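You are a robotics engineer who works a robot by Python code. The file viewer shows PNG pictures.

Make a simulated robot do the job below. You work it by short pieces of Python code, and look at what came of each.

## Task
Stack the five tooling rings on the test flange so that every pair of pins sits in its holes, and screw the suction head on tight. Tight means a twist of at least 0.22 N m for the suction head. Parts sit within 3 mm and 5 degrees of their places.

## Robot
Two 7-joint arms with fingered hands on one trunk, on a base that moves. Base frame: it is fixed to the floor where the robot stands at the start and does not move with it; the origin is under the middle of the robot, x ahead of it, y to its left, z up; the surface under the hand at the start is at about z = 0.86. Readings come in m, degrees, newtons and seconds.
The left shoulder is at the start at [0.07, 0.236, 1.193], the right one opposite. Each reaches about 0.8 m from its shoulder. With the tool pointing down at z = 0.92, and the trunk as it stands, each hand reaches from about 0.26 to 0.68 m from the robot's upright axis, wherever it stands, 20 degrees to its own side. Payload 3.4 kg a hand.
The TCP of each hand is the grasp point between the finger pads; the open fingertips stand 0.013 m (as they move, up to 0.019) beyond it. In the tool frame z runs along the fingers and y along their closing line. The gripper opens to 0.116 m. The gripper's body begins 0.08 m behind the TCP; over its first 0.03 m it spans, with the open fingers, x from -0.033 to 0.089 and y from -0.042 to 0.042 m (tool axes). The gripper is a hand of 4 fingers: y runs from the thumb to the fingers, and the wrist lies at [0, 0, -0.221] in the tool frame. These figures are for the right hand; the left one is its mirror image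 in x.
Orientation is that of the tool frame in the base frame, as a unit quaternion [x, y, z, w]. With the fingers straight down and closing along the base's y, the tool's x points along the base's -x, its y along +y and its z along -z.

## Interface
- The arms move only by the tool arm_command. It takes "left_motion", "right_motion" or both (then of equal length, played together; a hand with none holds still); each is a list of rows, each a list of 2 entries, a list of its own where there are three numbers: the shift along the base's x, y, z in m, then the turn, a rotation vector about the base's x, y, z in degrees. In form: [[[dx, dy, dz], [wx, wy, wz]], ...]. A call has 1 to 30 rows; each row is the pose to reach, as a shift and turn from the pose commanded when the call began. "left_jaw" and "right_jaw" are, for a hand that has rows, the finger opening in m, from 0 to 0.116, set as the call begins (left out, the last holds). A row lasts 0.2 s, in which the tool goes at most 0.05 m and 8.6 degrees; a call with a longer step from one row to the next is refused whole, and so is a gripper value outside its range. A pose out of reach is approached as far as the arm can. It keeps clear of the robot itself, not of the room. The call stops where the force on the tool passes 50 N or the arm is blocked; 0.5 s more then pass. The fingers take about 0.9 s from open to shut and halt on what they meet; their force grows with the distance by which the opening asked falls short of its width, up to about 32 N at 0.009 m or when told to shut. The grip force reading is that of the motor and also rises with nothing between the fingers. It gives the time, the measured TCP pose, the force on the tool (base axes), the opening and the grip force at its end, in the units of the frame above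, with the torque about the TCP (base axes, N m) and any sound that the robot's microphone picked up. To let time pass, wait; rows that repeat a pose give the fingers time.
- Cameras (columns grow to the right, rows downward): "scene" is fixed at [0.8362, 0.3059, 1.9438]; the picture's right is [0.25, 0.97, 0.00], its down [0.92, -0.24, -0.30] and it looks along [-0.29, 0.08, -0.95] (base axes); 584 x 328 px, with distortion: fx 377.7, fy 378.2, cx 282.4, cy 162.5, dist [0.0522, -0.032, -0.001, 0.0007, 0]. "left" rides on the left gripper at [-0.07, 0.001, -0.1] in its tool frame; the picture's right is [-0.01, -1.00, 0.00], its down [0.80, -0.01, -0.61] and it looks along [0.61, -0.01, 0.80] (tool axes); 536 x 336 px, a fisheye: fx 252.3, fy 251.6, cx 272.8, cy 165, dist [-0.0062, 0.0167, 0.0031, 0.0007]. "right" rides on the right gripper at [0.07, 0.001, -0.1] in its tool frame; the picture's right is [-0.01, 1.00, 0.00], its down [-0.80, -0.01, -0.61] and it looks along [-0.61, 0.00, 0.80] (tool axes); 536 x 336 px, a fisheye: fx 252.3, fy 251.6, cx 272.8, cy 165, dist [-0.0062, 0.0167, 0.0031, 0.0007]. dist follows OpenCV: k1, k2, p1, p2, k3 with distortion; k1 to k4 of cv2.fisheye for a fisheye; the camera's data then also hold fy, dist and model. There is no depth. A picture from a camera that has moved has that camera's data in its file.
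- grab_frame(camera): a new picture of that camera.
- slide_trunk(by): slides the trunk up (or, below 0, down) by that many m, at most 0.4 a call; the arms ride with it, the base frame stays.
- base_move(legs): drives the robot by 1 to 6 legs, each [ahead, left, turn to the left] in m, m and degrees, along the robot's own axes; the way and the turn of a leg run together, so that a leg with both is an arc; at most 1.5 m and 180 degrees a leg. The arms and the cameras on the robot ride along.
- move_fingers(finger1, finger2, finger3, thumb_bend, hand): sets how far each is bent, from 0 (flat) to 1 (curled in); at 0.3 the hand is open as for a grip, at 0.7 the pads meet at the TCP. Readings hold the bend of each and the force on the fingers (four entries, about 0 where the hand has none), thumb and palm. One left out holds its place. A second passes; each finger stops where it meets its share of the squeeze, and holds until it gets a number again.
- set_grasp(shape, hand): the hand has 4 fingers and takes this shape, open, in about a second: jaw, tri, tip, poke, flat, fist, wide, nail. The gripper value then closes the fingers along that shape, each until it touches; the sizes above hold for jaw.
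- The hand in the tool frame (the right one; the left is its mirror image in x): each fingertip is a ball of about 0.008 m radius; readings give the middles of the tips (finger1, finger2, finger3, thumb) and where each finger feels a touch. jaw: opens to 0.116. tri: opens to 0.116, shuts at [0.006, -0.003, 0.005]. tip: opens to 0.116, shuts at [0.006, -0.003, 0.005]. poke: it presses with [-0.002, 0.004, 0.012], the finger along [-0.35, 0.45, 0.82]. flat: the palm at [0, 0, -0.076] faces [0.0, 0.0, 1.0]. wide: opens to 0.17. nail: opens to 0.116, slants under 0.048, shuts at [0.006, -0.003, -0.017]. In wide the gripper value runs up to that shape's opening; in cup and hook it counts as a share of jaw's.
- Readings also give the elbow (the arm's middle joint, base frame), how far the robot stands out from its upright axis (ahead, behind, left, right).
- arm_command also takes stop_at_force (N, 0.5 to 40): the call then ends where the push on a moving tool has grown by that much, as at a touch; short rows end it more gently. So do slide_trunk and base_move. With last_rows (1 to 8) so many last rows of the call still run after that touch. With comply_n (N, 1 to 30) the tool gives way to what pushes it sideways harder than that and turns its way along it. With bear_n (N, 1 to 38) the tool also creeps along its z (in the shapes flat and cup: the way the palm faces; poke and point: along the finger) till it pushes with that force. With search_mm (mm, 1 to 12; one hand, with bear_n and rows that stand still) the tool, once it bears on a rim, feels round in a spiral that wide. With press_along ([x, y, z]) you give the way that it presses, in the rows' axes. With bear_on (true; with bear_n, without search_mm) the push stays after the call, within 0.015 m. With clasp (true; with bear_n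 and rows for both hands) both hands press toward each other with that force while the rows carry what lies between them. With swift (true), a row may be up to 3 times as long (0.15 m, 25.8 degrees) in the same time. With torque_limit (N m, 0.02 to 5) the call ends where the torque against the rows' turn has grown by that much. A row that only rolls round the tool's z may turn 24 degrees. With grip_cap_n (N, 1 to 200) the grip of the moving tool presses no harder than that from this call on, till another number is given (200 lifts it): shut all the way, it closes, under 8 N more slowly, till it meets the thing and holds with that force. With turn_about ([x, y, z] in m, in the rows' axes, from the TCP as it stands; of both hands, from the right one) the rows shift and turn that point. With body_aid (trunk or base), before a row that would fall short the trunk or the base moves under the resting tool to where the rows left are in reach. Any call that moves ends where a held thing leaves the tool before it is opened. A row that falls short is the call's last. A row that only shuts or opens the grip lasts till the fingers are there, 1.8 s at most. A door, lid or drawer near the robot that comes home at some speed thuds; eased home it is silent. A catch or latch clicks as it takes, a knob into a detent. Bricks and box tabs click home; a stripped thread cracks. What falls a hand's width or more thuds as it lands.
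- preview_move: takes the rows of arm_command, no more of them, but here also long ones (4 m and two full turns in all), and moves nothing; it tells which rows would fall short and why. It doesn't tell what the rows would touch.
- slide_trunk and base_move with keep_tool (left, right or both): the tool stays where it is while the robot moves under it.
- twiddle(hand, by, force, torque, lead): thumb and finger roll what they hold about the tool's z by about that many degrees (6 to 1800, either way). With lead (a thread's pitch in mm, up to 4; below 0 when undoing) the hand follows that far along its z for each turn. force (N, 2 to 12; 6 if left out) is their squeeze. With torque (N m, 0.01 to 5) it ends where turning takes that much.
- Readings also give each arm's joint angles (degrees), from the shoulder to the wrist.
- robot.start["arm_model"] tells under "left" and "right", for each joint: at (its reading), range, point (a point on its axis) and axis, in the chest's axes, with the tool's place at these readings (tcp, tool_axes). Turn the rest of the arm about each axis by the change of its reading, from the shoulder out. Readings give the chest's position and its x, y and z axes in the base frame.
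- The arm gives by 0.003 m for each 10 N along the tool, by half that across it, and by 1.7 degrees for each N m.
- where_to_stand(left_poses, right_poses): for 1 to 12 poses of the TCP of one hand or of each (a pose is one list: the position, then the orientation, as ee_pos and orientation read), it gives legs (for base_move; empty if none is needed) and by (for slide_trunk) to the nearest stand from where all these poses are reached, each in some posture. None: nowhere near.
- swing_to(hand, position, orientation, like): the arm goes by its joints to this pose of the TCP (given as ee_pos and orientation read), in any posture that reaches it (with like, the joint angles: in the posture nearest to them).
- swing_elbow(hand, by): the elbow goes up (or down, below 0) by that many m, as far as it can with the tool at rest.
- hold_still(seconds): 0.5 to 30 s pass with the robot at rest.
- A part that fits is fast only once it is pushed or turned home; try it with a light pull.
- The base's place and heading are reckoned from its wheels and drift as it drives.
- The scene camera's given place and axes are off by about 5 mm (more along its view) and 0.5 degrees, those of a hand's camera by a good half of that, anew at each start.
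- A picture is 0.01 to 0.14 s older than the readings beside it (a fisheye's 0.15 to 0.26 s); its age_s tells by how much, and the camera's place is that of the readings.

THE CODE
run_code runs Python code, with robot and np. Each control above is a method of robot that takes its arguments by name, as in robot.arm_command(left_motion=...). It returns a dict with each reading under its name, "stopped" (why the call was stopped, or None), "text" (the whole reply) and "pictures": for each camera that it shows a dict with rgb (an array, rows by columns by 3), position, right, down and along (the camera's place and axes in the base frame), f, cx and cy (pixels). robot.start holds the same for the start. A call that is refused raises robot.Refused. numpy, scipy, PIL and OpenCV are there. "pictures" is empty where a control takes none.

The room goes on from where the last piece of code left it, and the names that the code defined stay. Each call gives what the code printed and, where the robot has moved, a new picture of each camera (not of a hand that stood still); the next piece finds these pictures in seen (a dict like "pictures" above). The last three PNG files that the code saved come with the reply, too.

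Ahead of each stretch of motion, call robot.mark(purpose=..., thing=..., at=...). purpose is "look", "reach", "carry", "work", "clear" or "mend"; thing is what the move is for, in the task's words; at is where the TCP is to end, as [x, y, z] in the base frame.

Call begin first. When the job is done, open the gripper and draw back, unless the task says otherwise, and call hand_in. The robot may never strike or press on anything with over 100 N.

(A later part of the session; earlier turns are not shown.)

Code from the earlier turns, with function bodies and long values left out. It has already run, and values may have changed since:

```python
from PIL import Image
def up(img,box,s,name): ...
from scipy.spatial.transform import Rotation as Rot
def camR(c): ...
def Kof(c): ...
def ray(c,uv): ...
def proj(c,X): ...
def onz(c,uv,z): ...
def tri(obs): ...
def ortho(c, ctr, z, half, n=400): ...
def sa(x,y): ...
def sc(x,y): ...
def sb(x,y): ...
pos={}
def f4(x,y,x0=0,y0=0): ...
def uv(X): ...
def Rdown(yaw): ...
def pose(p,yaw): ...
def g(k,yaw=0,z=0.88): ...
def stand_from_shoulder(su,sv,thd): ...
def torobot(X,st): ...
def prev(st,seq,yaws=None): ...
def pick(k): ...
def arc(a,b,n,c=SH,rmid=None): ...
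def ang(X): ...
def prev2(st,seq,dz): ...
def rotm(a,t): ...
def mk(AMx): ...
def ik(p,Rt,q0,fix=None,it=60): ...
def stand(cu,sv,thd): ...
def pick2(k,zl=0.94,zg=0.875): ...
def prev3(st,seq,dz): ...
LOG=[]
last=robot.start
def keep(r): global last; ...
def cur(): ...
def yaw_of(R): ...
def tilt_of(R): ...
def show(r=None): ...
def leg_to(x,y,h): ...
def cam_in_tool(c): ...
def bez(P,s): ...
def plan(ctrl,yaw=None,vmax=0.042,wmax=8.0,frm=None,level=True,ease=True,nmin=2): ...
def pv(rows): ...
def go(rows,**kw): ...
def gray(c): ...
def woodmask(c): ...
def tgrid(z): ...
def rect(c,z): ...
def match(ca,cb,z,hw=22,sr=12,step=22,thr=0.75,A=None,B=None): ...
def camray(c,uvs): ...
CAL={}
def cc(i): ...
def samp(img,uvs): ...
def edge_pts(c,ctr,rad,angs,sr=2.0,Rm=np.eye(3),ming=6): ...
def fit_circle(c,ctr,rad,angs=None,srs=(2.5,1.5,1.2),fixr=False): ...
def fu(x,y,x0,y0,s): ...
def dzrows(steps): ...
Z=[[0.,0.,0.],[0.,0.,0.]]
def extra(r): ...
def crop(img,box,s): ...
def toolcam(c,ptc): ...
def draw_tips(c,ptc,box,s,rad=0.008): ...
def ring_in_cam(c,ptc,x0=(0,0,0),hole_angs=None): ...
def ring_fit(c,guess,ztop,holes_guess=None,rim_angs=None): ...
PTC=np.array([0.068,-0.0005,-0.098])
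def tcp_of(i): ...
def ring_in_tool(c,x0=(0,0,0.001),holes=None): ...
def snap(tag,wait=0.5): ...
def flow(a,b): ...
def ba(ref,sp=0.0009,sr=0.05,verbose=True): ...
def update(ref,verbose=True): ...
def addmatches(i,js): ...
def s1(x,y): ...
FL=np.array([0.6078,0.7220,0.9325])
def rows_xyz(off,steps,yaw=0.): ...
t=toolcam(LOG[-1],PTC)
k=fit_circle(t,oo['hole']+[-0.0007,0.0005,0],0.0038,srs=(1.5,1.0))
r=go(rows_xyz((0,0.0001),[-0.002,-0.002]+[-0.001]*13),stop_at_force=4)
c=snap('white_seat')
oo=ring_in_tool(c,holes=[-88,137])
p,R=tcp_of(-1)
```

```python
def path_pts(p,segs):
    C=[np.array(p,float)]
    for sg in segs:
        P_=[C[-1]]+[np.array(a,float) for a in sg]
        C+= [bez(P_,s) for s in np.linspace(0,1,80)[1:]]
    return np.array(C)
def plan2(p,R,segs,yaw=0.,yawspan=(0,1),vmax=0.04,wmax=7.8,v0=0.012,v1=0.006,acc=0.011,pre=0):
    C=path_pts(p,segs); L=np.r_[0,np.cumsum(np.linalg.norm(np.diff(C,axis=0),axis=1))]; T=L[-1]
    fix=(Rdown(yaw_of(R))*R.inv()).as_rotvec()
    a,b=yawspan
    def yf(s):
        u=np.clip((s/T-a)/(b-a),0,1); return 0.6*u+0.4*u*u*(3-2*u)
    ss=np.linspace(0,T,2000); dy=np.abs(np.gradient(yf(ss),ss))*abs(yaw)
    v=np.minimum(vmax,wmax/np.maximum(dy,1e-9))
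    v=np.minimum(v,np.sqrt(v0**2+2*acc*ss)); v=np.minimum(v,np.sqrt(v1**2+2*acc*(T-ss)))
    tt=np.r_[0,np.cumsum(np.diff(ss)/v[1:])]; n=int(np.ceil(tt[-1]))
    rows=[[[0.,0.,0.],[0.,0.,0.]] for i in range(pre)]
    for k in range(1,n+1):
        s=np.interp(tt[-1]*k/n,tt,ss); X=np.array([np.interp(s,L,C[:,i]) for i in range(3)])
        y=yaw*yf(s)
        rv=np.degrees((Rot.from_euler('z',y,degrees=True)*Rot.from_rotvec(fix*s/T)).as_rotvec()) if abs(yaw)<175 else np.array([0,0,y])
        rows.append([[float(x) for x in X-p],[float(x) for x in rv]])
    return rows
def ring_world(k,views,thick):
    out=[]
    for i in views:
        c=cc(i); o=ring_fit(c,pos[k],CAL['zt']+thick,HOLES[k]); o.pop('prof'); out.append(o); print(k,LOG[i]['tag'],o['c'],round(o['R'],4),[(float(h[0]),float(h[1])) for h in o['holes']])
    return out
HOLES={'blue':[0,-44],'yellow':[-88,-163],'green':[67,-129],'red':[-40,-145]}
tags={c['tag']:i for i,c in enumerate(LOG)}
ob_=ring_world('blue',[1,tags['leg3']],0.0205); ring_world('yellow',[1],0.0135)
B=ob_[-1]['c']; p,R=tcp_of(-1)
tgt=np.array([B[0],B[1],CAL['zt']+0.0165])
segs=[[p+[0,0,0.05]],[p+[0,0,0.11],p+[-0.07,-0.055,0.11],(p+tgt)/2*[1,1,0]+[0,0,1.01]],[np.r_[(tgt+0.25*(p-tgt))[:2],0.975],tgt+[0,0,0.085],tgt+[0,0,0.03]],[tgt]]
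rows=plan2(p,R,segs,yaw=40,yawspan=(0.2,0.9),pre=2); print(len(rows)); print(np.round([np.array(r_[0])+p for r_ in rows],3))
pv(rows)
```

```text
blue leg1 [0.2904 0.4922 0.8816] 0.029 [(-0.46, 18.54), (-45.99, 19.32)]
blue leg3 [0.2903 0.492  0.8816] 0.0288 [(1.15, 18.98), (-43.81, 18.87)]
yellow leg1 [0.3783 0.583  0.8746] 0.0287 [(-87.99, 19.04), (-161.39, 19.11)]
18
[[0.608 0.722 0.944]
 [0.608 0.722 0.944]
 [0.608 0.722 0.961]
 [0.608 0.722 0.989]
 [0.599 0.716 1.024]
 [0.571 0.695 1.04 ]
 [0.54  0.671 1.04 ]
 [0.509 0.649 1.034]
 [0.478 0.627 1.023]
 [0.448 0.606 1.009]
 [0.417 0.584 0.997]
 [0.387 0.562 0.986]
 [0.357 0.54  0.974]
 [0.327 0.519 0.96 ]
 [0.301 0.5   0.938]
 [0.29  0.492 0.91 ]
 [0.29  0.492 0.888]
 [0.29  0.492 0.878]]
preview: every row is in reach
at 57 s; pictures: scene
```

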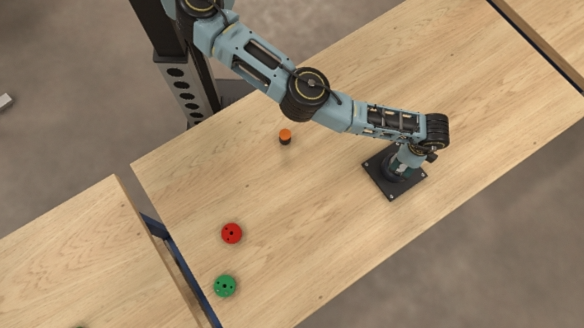

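```python
def release(p,R,ztop=1.045,side=(0,0),yaw=0.,thing=''):
    e=np.array([p[0]+side[0],p[1]+side[1],ztop])
    h=ztop-p[2]
    rows=plan2(p,R,[[p+[0,0,0.55*h]],[np.r_[p[:2],ztop-0.1*h],e]],yaw=yaw,yawspan=(0.4,1),pre=2,v1=0.014)
    robot.mark(purpose='clear',thing=thing,at=[float(a) for a in e])
    return go(rows,right_jaw=0.066)
r=release(p,R,side=(-0.015,-0.012),thing='white tooling ring')
c=snap('white_left'); update(3)
cs=cc(-1)
o=fit_circle(cs,[0.6072,0.7225,0.9440],0.02885,angs=np.r_[np.arange(60,390,3)]); print('white top',o[:3])
up(c['rgb'],(200,30,350,180),7,'a.png')
p,R=tcp_of(-1); print(p)
tgt=np.array([B[0],B[1],0.905])
segs=[[np.r_[(p+0.3*(tgt-p))[:2],1.045],np.r_[(tgt+0.2*(p-tgt))[:2],0.965],tgt+[0,0,0.04],tgt]]
rows=plan2(p,R,segs,yaw=40,yawspan=(0.05,0.9))
if r['stopped'] is None and pv(rows):
    robot.mark(purpose='reach',thing='blue tooling ring',at=[float(B[0]),float(B[1]),0.876])
    r=go(rows); c=snap('blue_pre'); up(c['rgb'],(180,40,380,220),6,'b.png')
```

```text
t 59.9 stop None p [0.5913 0.7111 1.0457] yaw 44.82 tilt [ 0.04 -0.11] F [-0.1, 0.1, -0.1] T [0.01, 0.0, -0.01] w 0.0661 gf 0.1
   q [86.6, 51.2, -88.2, 57.0, 88.6, -88.1, -53.9] elbow [0.5162, 0.4174, 1.2785] base [0.0256, 0.2698, 75.2] chest [0.0308, 0.2712, 1.2897]
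it 7 rms 0.32 he-HE0 mm (tool) [-0.2637  0.0893  0.0239] deg [-0.1434 -0.0987  0.1138] zt 0.8611 odo {0: ([3.5, 2.1], 0.59), 1: ([1.6, 1.9], 0.53), 2: ([1.4, 1.8], 0.48), 9: ([-0.2, -4.8], 0.44), 3: ([0.0, 0.0], 0.0)}
   white_down2 [-0.1   0.46  0.02] [ 0.02  -0.013  0.011] matches 619
   white_seat [-0.7   0.22 -0.45] [-0.013 -0.086 -0.031] matches 508
   white_left [ 0.66 -0.47  0.21] [-0.087  0.002 -0.001] matches 828
white top (array([0.6071, 0.722 , 0.944 ]), np.float64(0.028842406516361965), np.float64(6.241572517421377e-05))
[0.5922 0.7108 1.0452]
preview: every row is in reach
t 64.1 stop None p [0.2892 0.4927 0.9048] yaw 84.73 tilt [0.17 0.15] F [0.5, 0.3, 0.2] T [0.0, -0.01, 0.01] w 0.0661 gf 0.0
   q [70.9, 64.2, -108.3, 137.3, 56.9, -73.5, -20.2] elbow [0.5369, 0.3462, 1.2301] base [0.0256, 0.2698, 75.2] chest [0.0308, 0.2716, 1.2843]
at 65 s; pictures: scene, right, a.png, b.png
```

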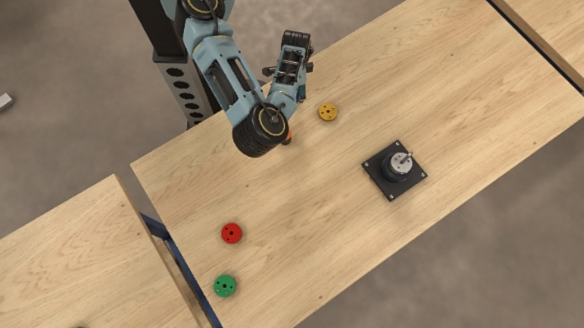

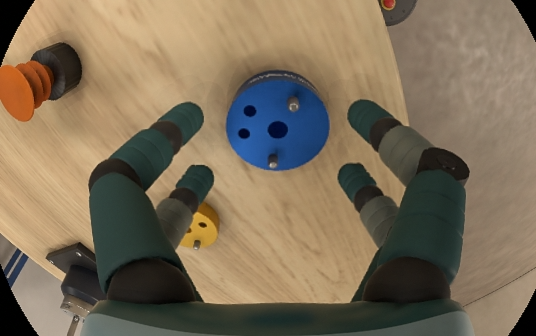

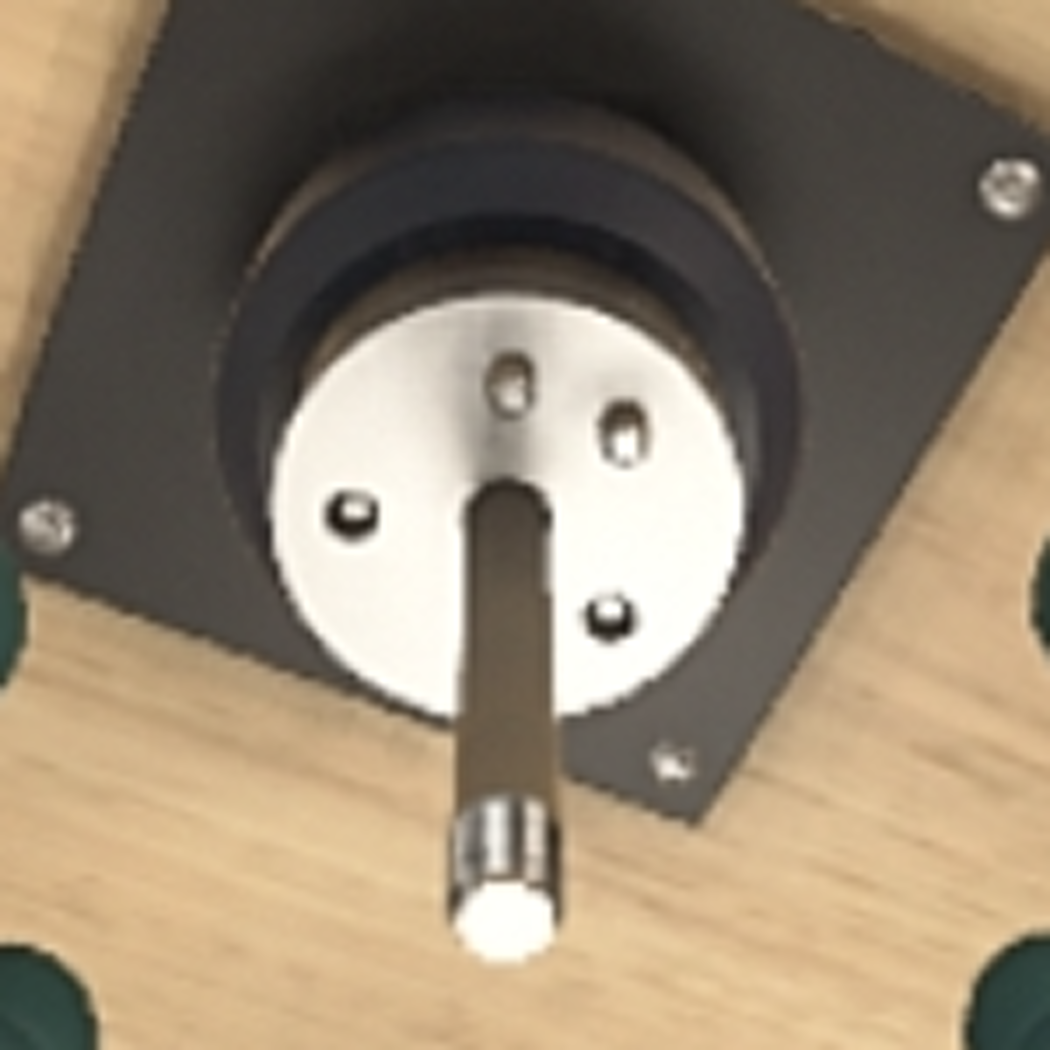

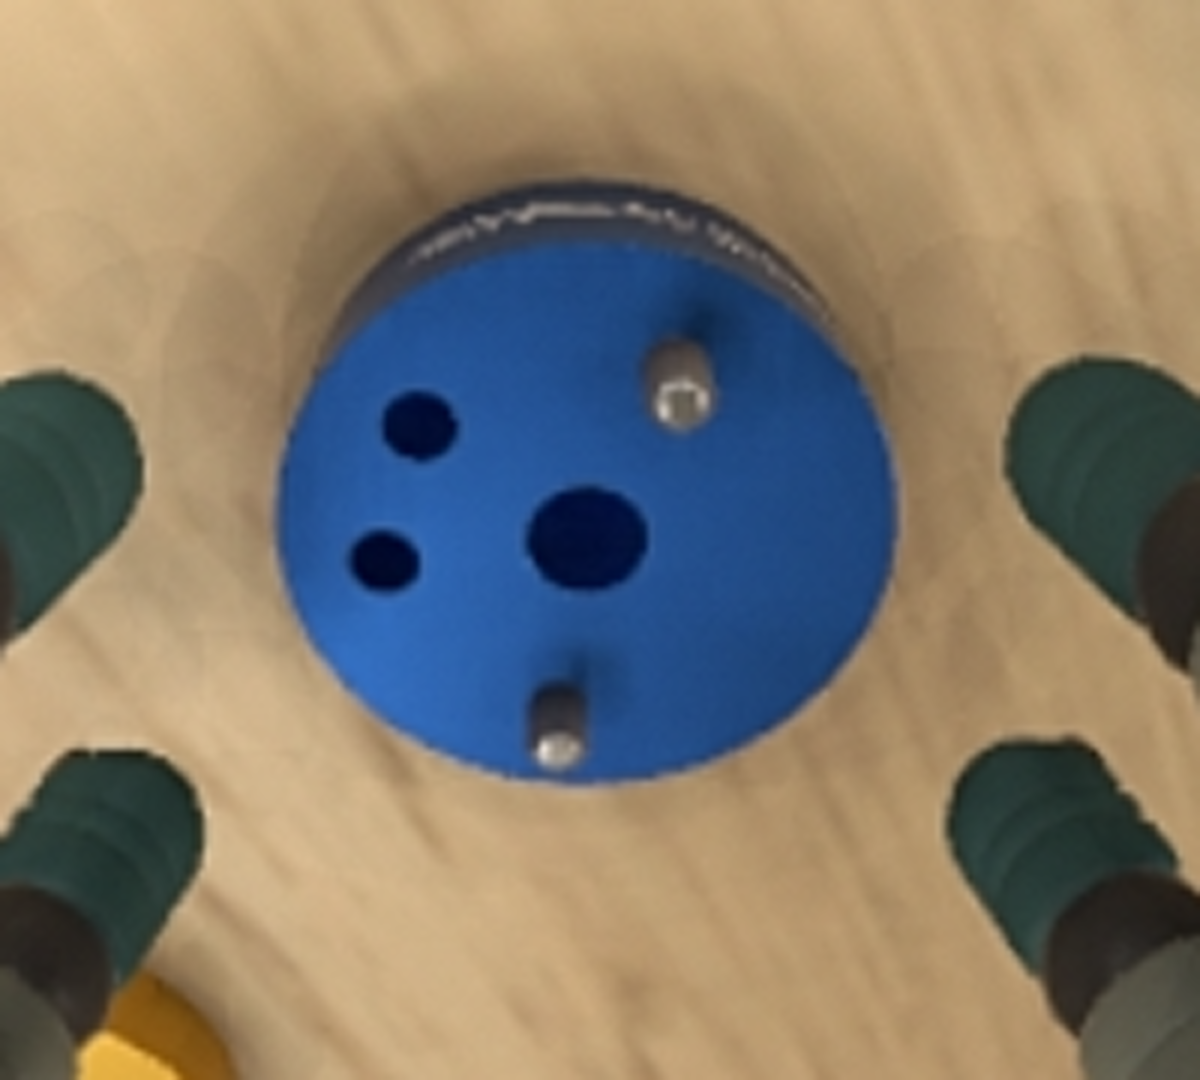

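```python
update(3)
tags={c['tag']:i for i,c in enumerate(LOG)}
cs=cc(tags['white_left'])
def holes_on(c,ctr,guess):
    out=[]
    for ag in guess:
        k=fit_circle(c,ctr+0.019*np.array([np.cos(np.radians(ag)),np.sin(np.radians(ag)),0]),0.0033,srs=(1.5,1.2),fixr=True); d=k[0]-ctr
        out.append((round(float(np.degrees(np.arctan2(d[1],d[0]))),2),round(float(np.hypot(*d[:2])*1e3),2)))
    return out
o=fit_circle(cs,[0.6072,0.7225,0.9440],0.02885,angs=np.r_[np.arange(60,390,3)]); print('white top',o[:3],holes_on(cs,o[0],[-47,88]))
for zz in (1.025,1.026,1.027): print('tip',fit_circle(cs,onz(cs,fu(506,922,200,30,7),zz)[0],0.004,srs=(1.5,1.2))[:3])
for q in [(511,384),(624,432)]:
    d=onz(cs,fu(*q,200,30,7),0.944+0.0035)[0]-o[0]; print('pin',np.hypot(*d[:2]).round(4),np.degrees(np.arctan2(d[1],d[0])).round(1))
def pre_measure(k,thick):
    c=cc(-1); o=ring_fit(c,pos[k],CAL['zt']+thick,HOLES[k]); o.pop('prof')
    zr=c['position'][2]+(o['c'][2]-c['position'][2])*0.02885/o['R']
    print(k,o['c'],'R',round(o['R'],5),'top by size',round(zr,4),'thick',round(zr-CAL['zt'],4),[(float(h[0]),float(h[1])) for h in o['holes']])
    ctr=c['position']+(o['c']-c['position'])*0.02885/o['R']
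    return ctr,o
ctr,o=pre_measure('blue',0.0205)
p,R=tcp_of(-1); print(p,tilt_of(R))
def grasp(ctr,hg,p,R,thing,w=0.040):
    tgt=np.r_[ctr[:2],CAL['zt']+hg]
    rows=plan2(p,R,[[np.r_[tgt[:2],p[2]-0.008],tgt]],vmax=0.014,v0=0.008,v1=0.003,acc=0.006)
    robot.mark(purpose='reach',thing=thing,at=[float(a) for a in tgt])
    r=go(rows)
    r=go([Z,Z],right_jaw=w); extra(r)
    return r
r=grasp(ctr,0.0148,p,R,'blue tooling ring')
c=snap('blue_grip',0); yw=yaw_of(cur()[1])
print(ring_in_tool(c,(0,0,-0.0057),holes=[yw+180-h[0] for h in o['holes']]))
up(c['rgb'],(140,70,410,230),5,'a.png')
```

```text
it 5 rms 0.32 he-HE0 mm (tool) [-0.4679  0.4055  0.0093] deg [-0.1408 -0.1013  0.1135] zt 0.8612 odo {0: ([3.3, 2.8], 0.59), 1: ([1.7, 2.4], 0.53), 2: ([1.5, 2.3], 0.48), 9: ([-0.2, -4.3], 0.43), 3: ([0.0, 0.0], 0.0)}
   white_seat [-0.61  0.26 -0.41] [-0.01  -0.085 -0.037] matches 508
   white_left [ 0.76 -0.41  0.17] [-0.084  0.003 -0.006] matches 828
   blue_pre [-0.82 -0.63 -0.11] [-0.042 -0.019  0.038] matches 177
white top (array([0.6071, 0.7224, 0.944 ]), np.float64(0.028838112804711758), np.float64(6.310587278697023e-05)) [(-48.57, 18.83), (87.94, 18.62)]
tip (array([0.6078, 0.7235, 1.025 ]), np.float64(0.004125824954753459), np.float64(9.438942386195493e-05))
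tip (array([0.6073, 0.7229, 1.026 ]), np.float64(0.0040909506545652626), np.float64(9.349924669229369e-05))
tip (array([0.6067, 0.7224, 1.027 ]), np.float64(0.004055949115018287), np.float64(9.280563967157358e-05))
pin 0.0189 -137.5
pin 0.0189 177.4
blue [0.29   0.4923 0.8817] R 0.02877 top by size 0.8814 thick 0.0201 [(1.17, 18.92), (-43.86, 18.89)]
[0.2909 0.4918 0.9052] [0.1455 0.0855]
t 65.7 stop None p [0.2896 0.4916 0.8759] yaw 84.73 tilt [ 0.32 -0.01] F [0.3, 0.4, -0.1] T [-0.02, -0.04, 0.05] w 0.0661 gf 0.0
   q [67.5, 61.6, -109.8, 132.9, 53.1, -70.5, -19.6] elbow [0.5298, 0.352, 1.2148] base [0.0256, 0.2698, 75.2] chest [0.0308, 0.2716, 1.2843]
t 67.1 stop None p [0.2896 0.4926 0.8755] yaw 84.73 tilt [0.17 0.15] F [0.5, 0.0, -0.7] T [0.03, 0.02, 0.02] w 0.0427 gf 10.6
   q [67.4, 61.6, -109.9, 132.9, 52.9, -70.4, -19.6] elbow [0.532, 0.3514, 1.2181] base [0.0256, 0.2698, 75.2] chest [0.0309, 0.2717, 1.2843]
{'right_mean force': [0.01, -0.07, 0.04], 'right_touch': [[0.0151, 0.0249, 0.0036], [-0.0158, 0.024, 0.0035], [-0.0146, -0.0245, 0.0042], [0.0158, -0.0228, 0.0044]], "right joints allow a turn about the tool's z of": [200.0, -160.0]} ff [10.3, 10.1, 9.3, 0.0, 9.7, 0.1] tips [[0.0187, 0.0285, 0.0044], [-0.0189, 0.0293, 0.0044], [-0.0191, -0.0279, 0.0045], [0.0186, -0.0275, 0.0039]]
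{'c': array([ 0.0002,  0.0002, -0.0057]), 'hole': array([ 0.0001,  0.0002, -0.0057]), 'rh': np.float64(0.00554), 'res': np.float64(0.113), 'holes': [(-94.46, 19.01, 3.38), (-49.39, 18.97, 3.41)]}
at 67 s; pictures: scene, right, a.png
```

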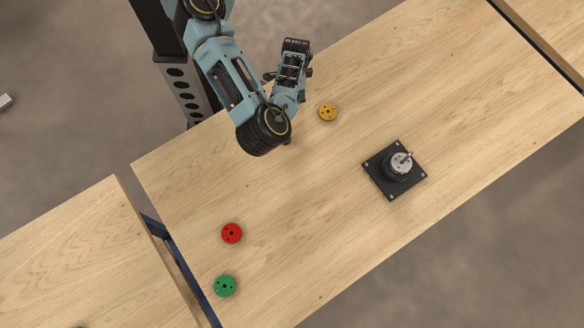

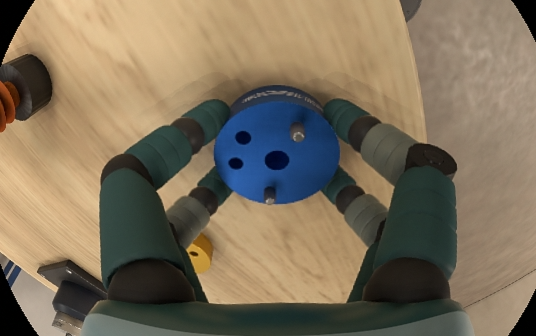

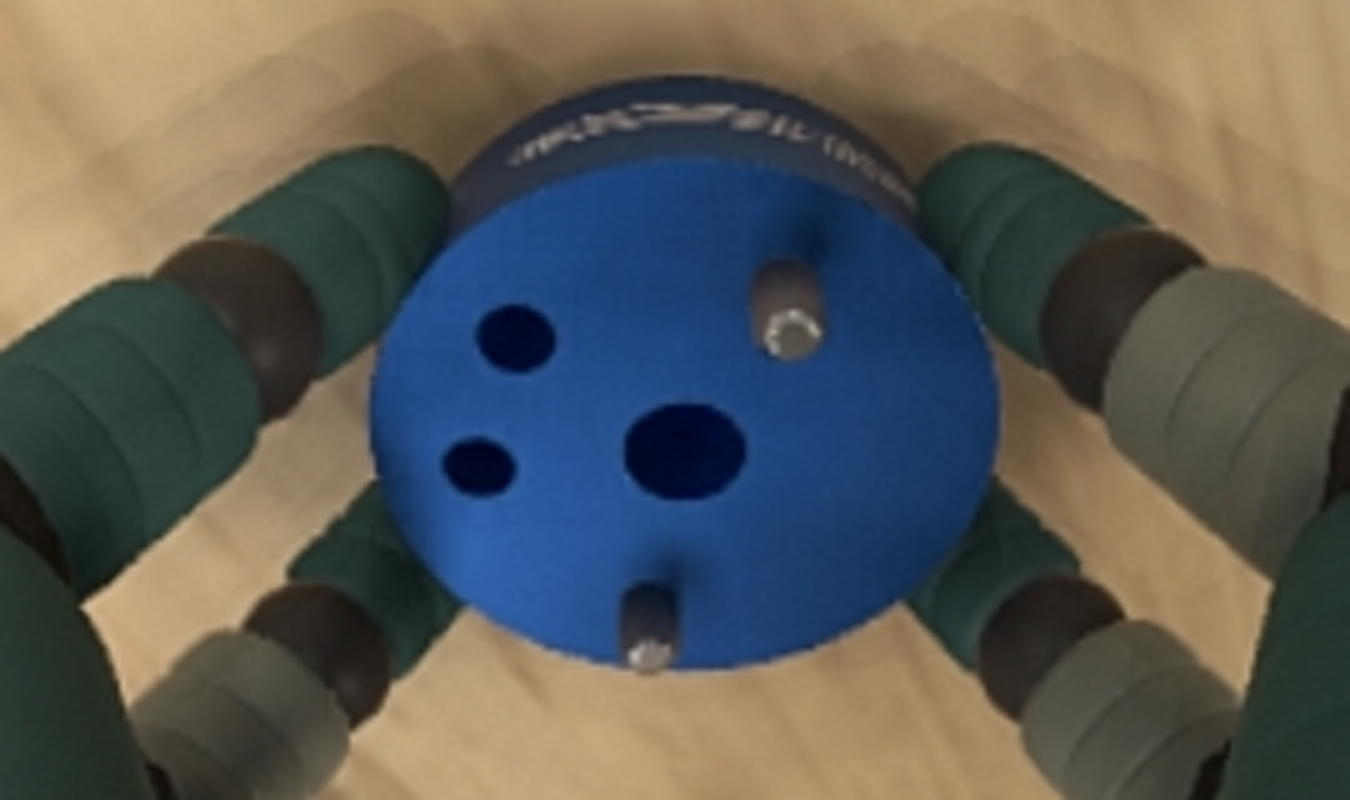

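```python
STUD=np.array([0.6072,0.7227]); TIP=1.0262
def carry(yaw,thing,zbot,zseat,lift=0.03,mid=None,zo=0.008,vmax=0.032,wmax=7.5):
    p,R=tcp_of(-1)
    tgt=np.r_[STUD,TIP+zbot+zo]
    a=p+[0,0,lift]; dirn=(tgt-p)[:2]/np.linalg.norm((tgt-p)[:2])
    m=np.r_[STUD-0.11*dirn,tgt[2]+0.012]
    c1_=np.r_[p[:2]+0.015*dirn,p[2]+lift+0.05] if mid is None else mid
    segs=[[a],[c1_,np.r_[STUD-0.2*dirn,tgt[2]+0.005],m],[np.r_[STUD-0.02*dirn,tgt[2]+0.016],tgt]]
    rows=plan2(p,R,segs,yaw=yaw,yawspan=(0.06,0.97),vmax=vmax,wmax=wmax,v0=0.008,v1=0.006,acc=0.008)
    print(len(rows),'rows'); return rows,p
update(3,False)
rows,p=carry(-52.1-yaw_of(tcp_of(-1)[1]),'blue',0.0145,0.959)
print(np.round([np.r_[np.array(r_[0])+p,r_[1][2]] for r_ in rows],3))
if len(rows)<=30 and pv(rows):
    robot.mark(purpose='carry',thing='blue tooling ring',at=[0.6072,0.7227,0.9585])
    r=go(rows); extra(r); c=snap('blue_over'); print(ring_in_tool(c,(0,0,-0.0057),holes=[-94.5,-49.4]))
    up(c['rgb'],(180,20,380,220),6,'a.png')
```

```text
23 rows
[[   0.29     0.493    0.887    0.   ]
 [   0.29     0.493    0.906   -0.419]
 [   0.301    0.502    0.928   -6.154]
 [   0.318    0.513    0.947  -13.372]
 [   0.333    0.525    0.962  -20.591]
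 [   0.348    0.536    0.975  -27.811]
 [   0.363    0.546    0.986  -35.032]
 [   0.377    0.556    0.997  -42.253]
 [   0.391    0.566    1.006  -49.474]
 [   0.405    0.577    1.015  -56.696]
 [   0.419    0.587    1.023  -63.919]
 [   0.433    0.597    1.03   -71.141]
 [   0.447    0.607    1.038  -78.364]
 [   0.462    0.617    1.044  -85.588]
 [   0.477    0.628    1.05   -92.812]
 [   0.492    0.64     1.055 -100.036]
 [   0.509    0.652    1.059 -107.261]
 [   0.527    0.665    1.061 -114.486]
 [   0.546    0.679    1.061 -121.712]
 [   0.568    0.694    1.061 -128.929]
 [   0.588    0.709    1.058 -134.528]
 [   0.601    0.718    1.053 -136.936]
 [   0.607    0.723    1.049 -136.936]]
preview: every row is in reach
t 73.3 stop None p [0.6061 0.7223 1.0483] yaw -51.95 tilt [0. 0.] F [0.0, 0.1, -1.1] T [-0.01, -0.01, -0.03] w 0.0425 gf 9.0
   q [86.7, 46.6, -86.6, 47.2, 87.6, -89.0, 37.9] elbow [0.5042, 0.4348, 1.2777] base [0.0256, 0.2698, 75.2] chest [0.0311, 0.2717, 1.2863]
{'right_touch': [[0.0148, 0.024, 0.0044], [-0.0153, 0.0247, 0.0044], [-0.0161, -0.0236, 0.0042], [0.0163, -0.0239, 0.0045]], "right joints allow a turn about the tool's z of": [130.0, -210.0]} ff [7.6, 8.0, 8.1, 0.0, 8.0, 0.1] tips [[0.0187, 0.0285, 0.0044], [-0.0196, 0.028, 0.0035], [-0.0189, -0.0285, 0.0041], [0.0176, -0.0288, 0.0042]]
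{'c': array([ 0.0004, -0.0001, -0.0058]), 'hole': array([ 0.0003, -0.0002, -0.0058]), 'rh': np.float64(0.00556), 'res': np.float64(0.093), 'holes': [(-93.81, 18.88, 3.32), (-48.57, 18.99, 3.31)]}
at 74 s; pictures: scene, right, a.png
```

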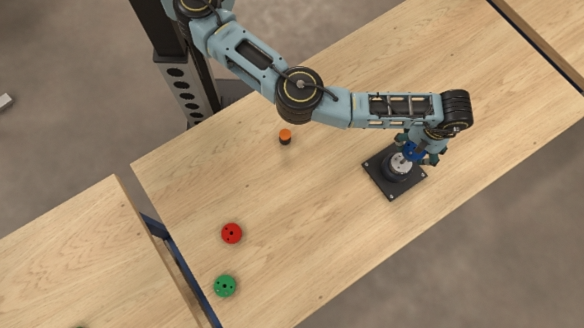

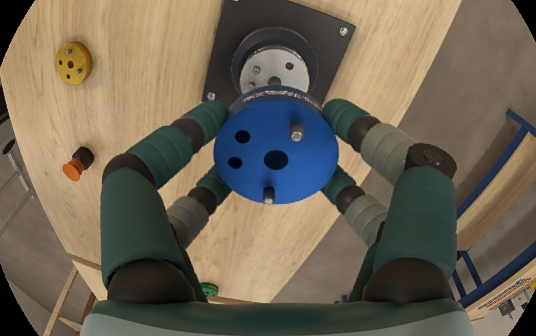

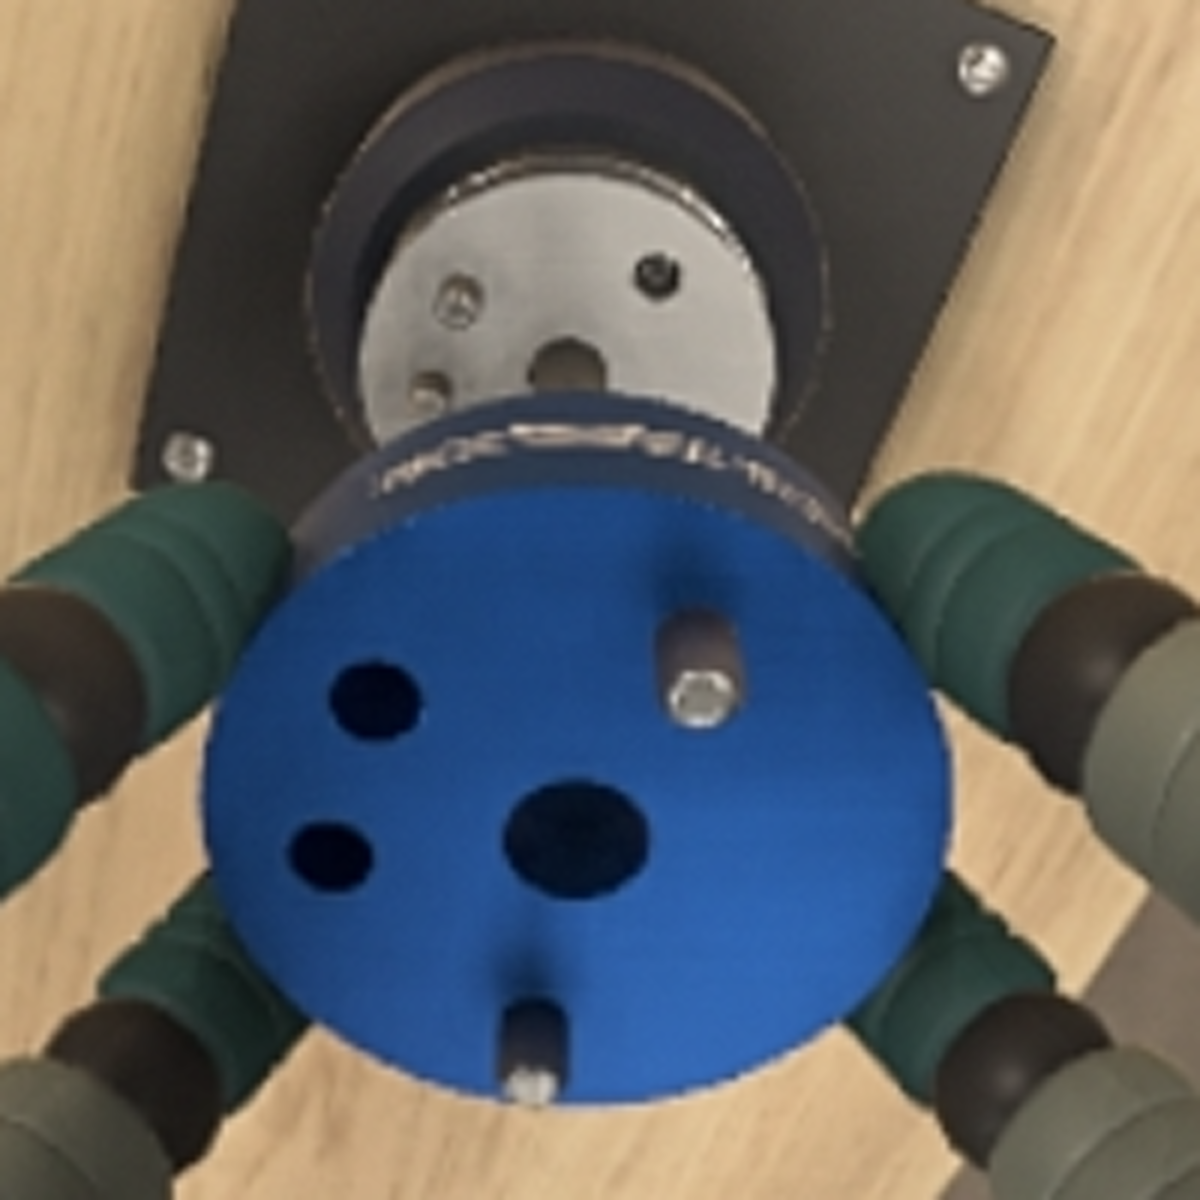

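```python
update(3)
tags={c['tag']:i for i,c in enumerate(LOG)}
def stud_ref():
    cs=cc(tags['white_left'])
    o=fit_circle(cs,np.r_[STUD,0.9440],0.02885,angs=np.r_[np.arange(60,390,3)])
    t=fit_circle(cs,onz(cs,fu(506,922,200,30,7),1.0262)[0],0.004,srs=(1.5,1.2))
    c2_=cc(tags['white_over']); b=fit_circle(c2_,np.r_[STUD,0.9320],0.005,angs=np.arange(150,305,5),srs=(1.5,1.2),fixr=True)
    print('white top',o[0],'tip',t[0],'foot',b[0])
stud_ref()
c=cc(-1); p,R=tcp_of(-1); yw=yaw_of(R)
o=fit_circle(c,np.r_[STUD,0.9440],0.02885,angs=yw+180+np.arange(-105,106,3),srs=(2,1.2,1.0)); print('white rim now',o[:3])
o=fit_circle(c,np.r_[STUD,0.9440],0.0055,angs=yw+180+np.arange(-80,81,5),srs=(1.5,1.0),fixr=True); print('white bore now',o[:3], holes_on(c,o[0],[88]))
oo=ring_in_tool(LOG[-1],(0,0,-0.0057),holes=[-94,-49]); rc=p+R.apply(oo['hole']); print('ring',rc,'tcp',p,'tilt',tilt_of(R),'holes',[(yw+180-h[0]+180)%360-180 for h in oo['holes']])
for q in [(458,299),(430,394)]:
    d=onz(c,fu(*q,180,20,6),0.944+0.0035)[0]-o[0]; print('pin',np.hypot(*d[:2]).round(4),np.degrees(np.arctan2(d[1],d[0])).round(1))
```

```text
it 7 rms 0.33 he-HE0 mm (tool) [-0.5601  1.1312 -0.0005] deg [-0.1453 -0.0984  0.1224] zt 0.8612 odo {0: ([2.4, 2.4], 0.58), 1: ([1.3, 2.1], 0.52), 2: ([1.2, 2.1], 0.47), 9: ([-0.4, -4.5], 0.43), 3: ([0.0, 0.0], 0.0)}
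   blue_pre [-0.79 -0.28 -0.15] [-0.048 -0.027  0.031] matches 219
   blue_grip [ 0.01 -0.54  0.96] [0.039 0.024 0.026] matches 165
   blue_over [ 0.61 -0.12 -0.73] [ 0.098 -0.038  0.026] matches 279
white top [0.6066 0.723  0.944 ] tip [0.6067 0.7235 1.0262] foot [0.6069 0.7237 0.932 ]
white rim now (array([0.6067, 0.7238, 0.944 ]), np.float64(0.028949901375745563), np.float64(8.410290999726414e-05))
white bore now (array([0.6066, 0.724 , 0.944 ]), 0.0055, np.float64(7.351675012400374e-05)) [(87.42, 18.9)]
ring [0.6063 0.7242 1.0544] tcp [0.6067 0.724  1.0486] tilt [0.1822 0.1023] holes [np.float64(-138.176128851569), np.float64(176.583871148431)]
pin 0.0191 177.4
pin 0.0189 -138.2
at 74 s; pictures: none, as the robot has not moved
```

```python
STUD=np.array([0.6067,0.7237])
def descent_steps(z0,zbot,zseat_top):
    # z0: TCP now; zbot: ring's underside below the TCP; zseat_top: top of the part below
    zs=[];z=z0
    zsh=1.0137+zbot; zpin=zseat_top+0.0075+zbot; zend=zseat_top+zbot-0.002
    def seg(to,step):
        nonlocal z
        if z<=to+1e-4: return
        n=int(np.ceil((z-to)/step))
        for i in range(n): zs.append((to-z)/n)
        z=to
    seg(max(zsh+0.003,zpin+0.002),0.004); seg(max(zsh-0.003,zpin+0.002),0.002); seg(zpin+0.002,0.0049); seg(zend,0.0015)
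    return zs
st_=descent_steps(p[2],0.0144,0.944); print(len(st_),np.round(st_,4))
off=STUD-rc[:2]
r=go(rows_xyz(off,st_,yaw=0.5),stop_at_force=4.5); extra(r)
c=snap('blue_down'); extra(last); oo=ring_in_tool(c,(0,0,-0.0057),holes=[-94,-49]); print(oo)
update(3); p,R=tcp_of(-1); print(p,'ring top',p+R.apply(oo['c']),'yaw',yaw_of(R))
up(c['rgb'],(180,20,380,320),4,'a.png')
```

```text
28 [-0.0035 -0.0035 -0.0035 -0.0035 -0.0035 -0.002  -0.002  -0.002  -0.0048 -0.0048 -0.0048 -0.0048 -0.0048 -0.0048 -0.0048 -0.0048 -0.0048 -0.0048
 -0.0048 -0.0048 -0.0014 -0.0014 -0.0014 -0.0014 -0.0014 -0.0014 -0.0014 -0.0014]
t 76.1 stop stopped in row 9 (right hand): the force on the tool changed by as much as was asked; the commanded pose now lies on the row's line, as far along as the tool got p [0.6074 0.7211 1.0275] yaw -51.70 tilt [ 0.1  -0.05] F [0.2, 0.7, 0.2] T [0.04, -0.02, -0.04] w 0.0423 gf 7.6
   q [84.2, 46.5, -86.2, 47.0, 87.3, -86.9, 37.2] elbow [0.5011, 0.4316, 1.2674] base [0.0256, 0.2698, 75.2] chest [0.0307, 0.2722, 1.2862]
{'right_touch': [[0.015, 0.0249, 0.0039], [-0.0163, 0.0243, 0.0044], [-0.0148, -0.024, 0.004], [0.0164, -0.0219, 0.0033]], "right joints allow a turn about the tool's z of": [130.0, -210.0], 'stopped in row 9 (right hand)': "the force on the tool changed by as much as was asked; the commanded pose now lies on the row's line, as far along as the tool got"} ff [7.9, 6.6, 6.1, 0.0, 6.8, 0.1] tips [[0.0187, 0.0285, 0.0044], [-0.0185, 0.0293, 0.0045], [-0.0182, -0.0279, 0.0044], [0.018, -0.0284, 0.0038]]
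{'right_mean force': [-0.26, 2.33, 0.48], 'right_touch': [[0.0148, 0.0248, 0.0032], [-0.0166, 0.0234, 0.0037], [-0.0149, -0.0245, 0.0041], [0.0156, -0.0228, 0.0043]]} ff [7.9, 6.9, 6.2, 0.0, 6.9, 0.0] tips [[0.0187, 0.0285, 0.0044], [-0.0185, 0.0293, 0.0045], [-0.0182, -0.0279, 0.0044], [0.018, -0.0284, 0.0038]]
{'c': array([ 0.0003,  0.0003, -0.0055]), 'hole': array([ 0.0003,  0.0002, -0.0055]), 'rh': np.float64(0.00556), 'res': np.float64(0.078), 'holes': [(-93.21, 19.0, 3.33), (-48.55, 19.04, 3.33)]}
it 3 rms 0.33 he-HE0 mm (tool) [-0.5996  1.0597 -0.0104] deg [-0.1458 -0.1001  0.134 ] zt 0.8612 odo {0: ([2.3, 2.4], 0.58), 1: ([1.3, 2.2], 0.52), 2: ([1.2, 2.1], 0.47), 9: ([-0.4, -4.5], 0.43), 3: ([0.0, 0.0], 0.0)}
   blue_grip [ 0.01 -0.55  0.96] [0.039 0.019 0.026] matches 165
   blue_over [ 0.73 -0.05 -0.76] [ 0.089 -0.038  0.029] matches 406
   blue_down [-0.2  -0.08  0.17] [ 0.091 -0.034  0.014] matches 388
[0.6071 0.7226 1.0282] ring top [0.6071 0.7231 1.0337] yaw -51.490938152388004
at 77 s; pictures: scene, right, a.png
```

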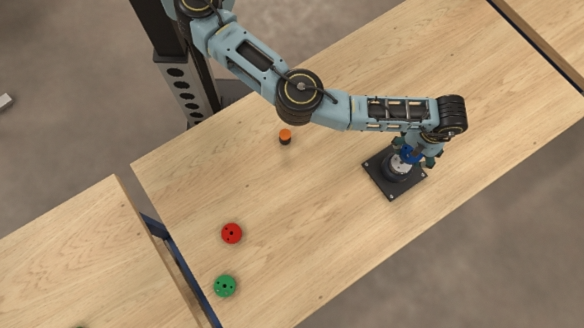

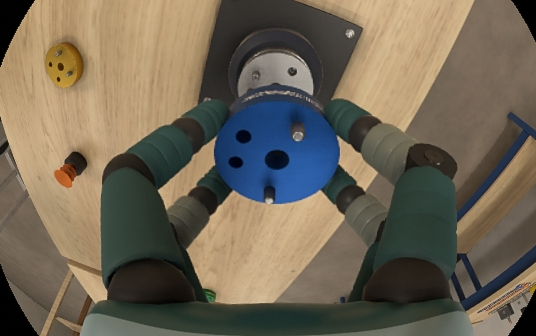

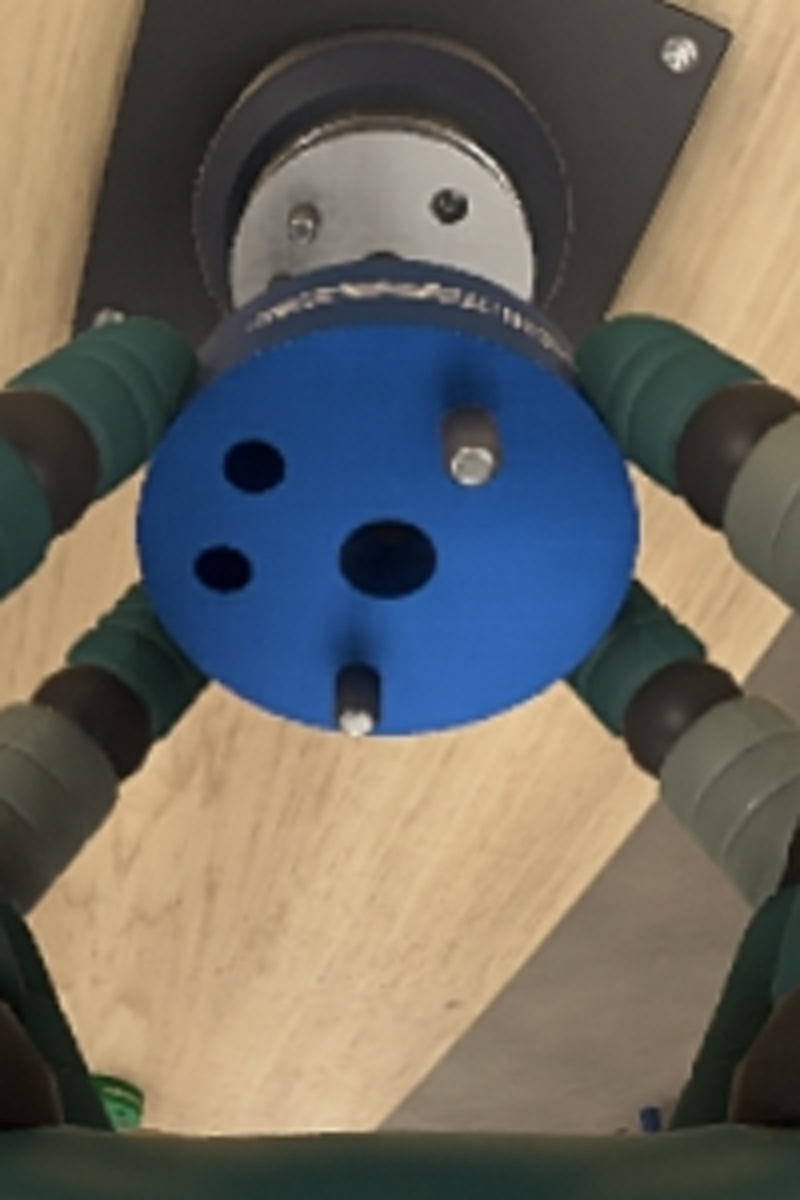

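```python
st_=[0.0006,0]+[-0.0012,-0.0015,-0.002]+descent_steps(p[2]-0.0041,0.0146,0.944); print(len(st_),sum(st_)+p[2])
r=go(rows_xyz((-0.0005,0.0011),st_,yaw=0.2),stop_at_force=4.5); extra(r)
c=snap('blue_down2'); extra(last); oo=ring_in_tool(c,(0,0,-0.0057),holes=[-94,-49]); print(oo)
update(3); p,R=tcp_of(-1); print(p,'ring top',p+R.apply(oo['c']),'yaw',yaw_of(R))
up(c['rgb'],(180,20,380,320),4,'a.png')
```

```text
25 0.9565999999999999
t 82.3 stop None p [0.6057 0.7238 0.9576] yaw -51.70 tilt [ 0.1  -0.05] F [1.2, 2.1, 1.5] T [-0.05, 0.02, 0.01] w 0.0424 gf 8.7
   q [76.3, 42.1, -85.0, 39.6, 86.8, -79.4, 34.1] elbow [0.4901, 0.442, 1.2379] base [0.0256, 0.2698, 75.2] chest [0.0306, 0.2719, 1.2864]
{'right_touch': [[0.0154, 0.0249, 0.0037], [-0.0162, 0.0238, 0.0033], [-0.0151, -0.0242, 0.0042], [0.0151, -0.0228, 0.0043]], "right joints allow a turn about the tool's z of": [130.0, -200.0]} ff [7.5, 6.6, 6.2, 0.0, 6.5, 0.0] tips [[0.0187, 0.0285, 0.0044], [-0.0185, 0.0293, 0.0045], [-0.0182, -0.0279, 0.0044], [0.0183, -0.0286, 0.0033]]
{'right_mean force': [0.39, 1.28, 1.45], 'right_touch': [[0.0154, 0.0243, 0.004], [-0.0157, 0.0238, 0.0043], [-0.0148, -0.0237, 0.004], [0.0161, -0.0228, 0.0044]]} ff [9.2, 8.2, 7.9, 0.1, 8.2, 0.0] tips [[0.0187, 0.0285, 0.0044], [-0.0185, 0.0293, 0.0045], [-0.0182, -0.0279, 0.0044], [0.0193, -0.0284, 0.0032]]
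{'c': array([ 0.0003,  0.0004, -0.0058]), 'hole': array([ 0.0002,  0.0004, -0.0058]), 'rh': np.float64(0.00559), 'res': np.float64(0.062), 'holes': [(-93.65, 18.89, 3.34), (-48.45, 18.93, 3.34)]}
it 7 rms 0.33 he-HE0 mm (tool) [-0.4872  0.9751 -0.0197] deg [-0.1436 -0.1027  0.134 ] zt 0.8612 odo {0: ([2.4, 2.5], 0.57), 1: ([1.3, 2.2], 0.51), 2: ([1.2, 2.2], 0.46), 9: ([-0.4, -4.5], 0.42), 3: ([0.0, 0.0], 0.0)}
   blue_over [ 0.88 -0.26 -0.74] [ 0.086 -0.044  0.027] matches 463
   blue_down [-0.05 -0.29  0.19] [ 0.087 -0.04   0.012] matches 448
   blue_down2 [-0.39  0.57 -0.87] [0.032 0.074 0.032] matches 256
[0.6065 0.7233 0.9576] ring top [0.6065 0.7238 0.9633] yaw -51.49115768551489
at 83 s; pictures: scene, right, a.png
```

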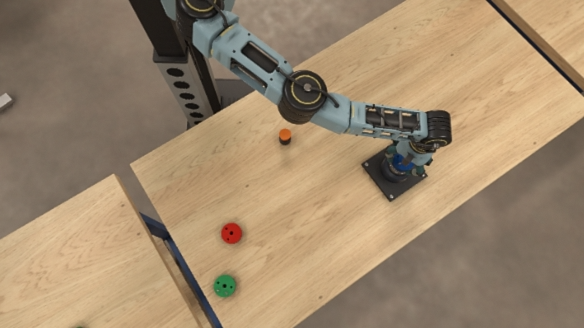

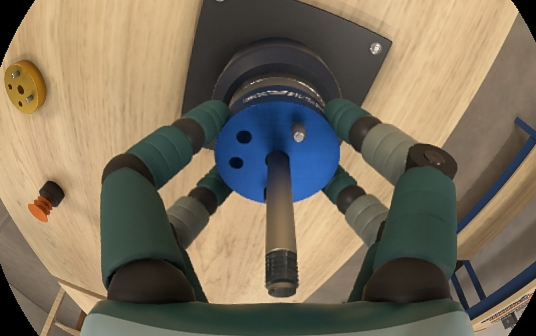

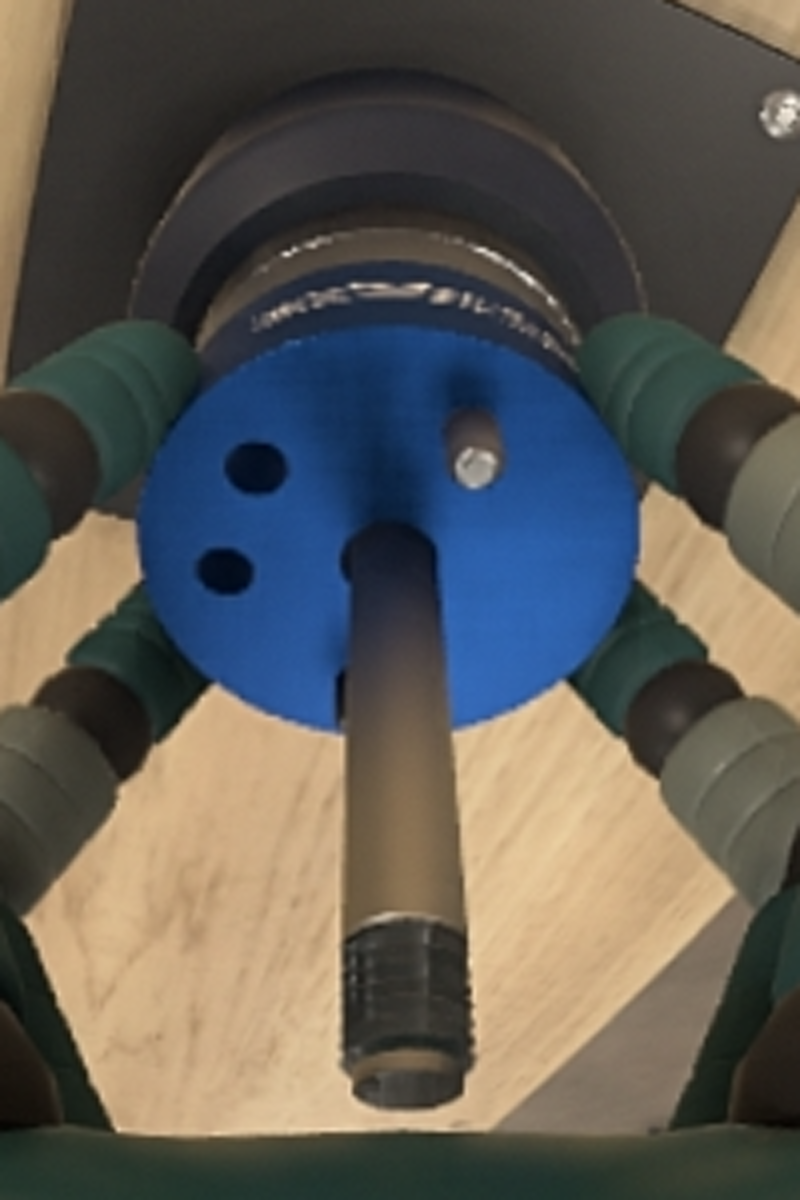

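```python
r=release(p,R,side=(0.004,-0.012),thing='blue tooling ring',ztop=1.05)
c=snap('blue_left'); update(3); tags={c['tag']:i for i,c in enumerate(LOG)}
cs=cc(-1); o=fit_circle(cs,np.r_[STUD,0.9633],0.02885,angs=yaw_of(cur()[1])+180+np.arange(-160,161,3)); print('blue top',o[:3],holes_on(cs,o[0],[-137.8,177.2]))
up(c['rgb'],(190,30,350,190),7,'a.png')
g=ring_world('green',[0,1],0.016)
print(tri([(cc(0),proj(cc(0),g[0]['c'])[0]),(cc(1),proj(cc(1),g[1]['c'])[0])]))
p,R=tcp_of(-1); G=np.r_[pos['green'][:2]-[0.001,-0.001],0.905]
def reach_rows(p,R,tgt,yaw,zmid=1.0):
    segs=[[np.r_[(p+0.3*(tgt-p))[:2],p[2]],np.r_[(tgt+0.15*(p-tgt))[:2],zmid],tgt+[0,0,0.045],tgt]]
    return plan2(p,R,segs,yaw=yaw,yawspan=(0.05,0.9),vmax=0.044)
rows=reach_rows(p,R,G,-20-yaw_of(R)); print(len(rows))
e=np.array(rows[-1][0]); pv(rows+[[list(e+[0,0,-0.031]),rows[-1][1]]])
```

```text
t 85.4 stop None p [0.6101 0.7101 1.05  ] yaw -51.70 tilt [0.15 0.05] F [0.7, -0.4, -0.3] T [0.01, -0.01, -0.01] w 0.0658 gf 0.1
   q [86.8, 50.2, -86.5, 52.1, 87.7, -89.3, 38.6] elbow [0.511, 0.4152, 1.2753] base [0.0256, 0.2698, 75.2] chest [0.0332, 0.2733, 1.2843]
it 6 rms 0.33 he-HE0 mm (tool) [-0.5059  1.0885 -0.0233] deg [-0.1429 -0.0981  0.1356] zt 0.8612 odo {0: ([2.3, 2.4], 0.57), 1: ([1.2, 2.2], 0.51), 2: ([1.1, 2.2], 0.46), 9: ([-0.5, -4.4], 0.42), 3: ([0.0, 0.0], 0.0)}
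   blue_down [-0.2  -0.31  0.2 ] [ 0.089 -0.036  0.004] matches 575
   blue_down2 [-0.53  0.56 -0.87] [0.033 0.082 0.024] matches 316
   blue_left [0.6  0.05 0.43] [ 0.071 -0.046  0.077] matches 585
blue top (array([0.6066, 0.7235, 0.9633]), np.float64(0.028976863241146046), np.float64(9.489332740117776e-05)) [(-138.4, 18.99), (176.79, 18.94)]
green start [0.8099 0.1694 0.8772] 0.029 [(67.71, 18.63), (-132.08, 19.27)]
green leg1 [0.8095 0.1685 0.8772] 0.029 [(63.76, 19.37), (-130.37, 19.09)]
(array([0.8087, 0.169 , 0.8783]), [array([-0.0161, -0.0882]), array([-0.0291,  0.0815])])
17
preview: every row is in reach
at 86 s; pictures: scene, right, a.png
```

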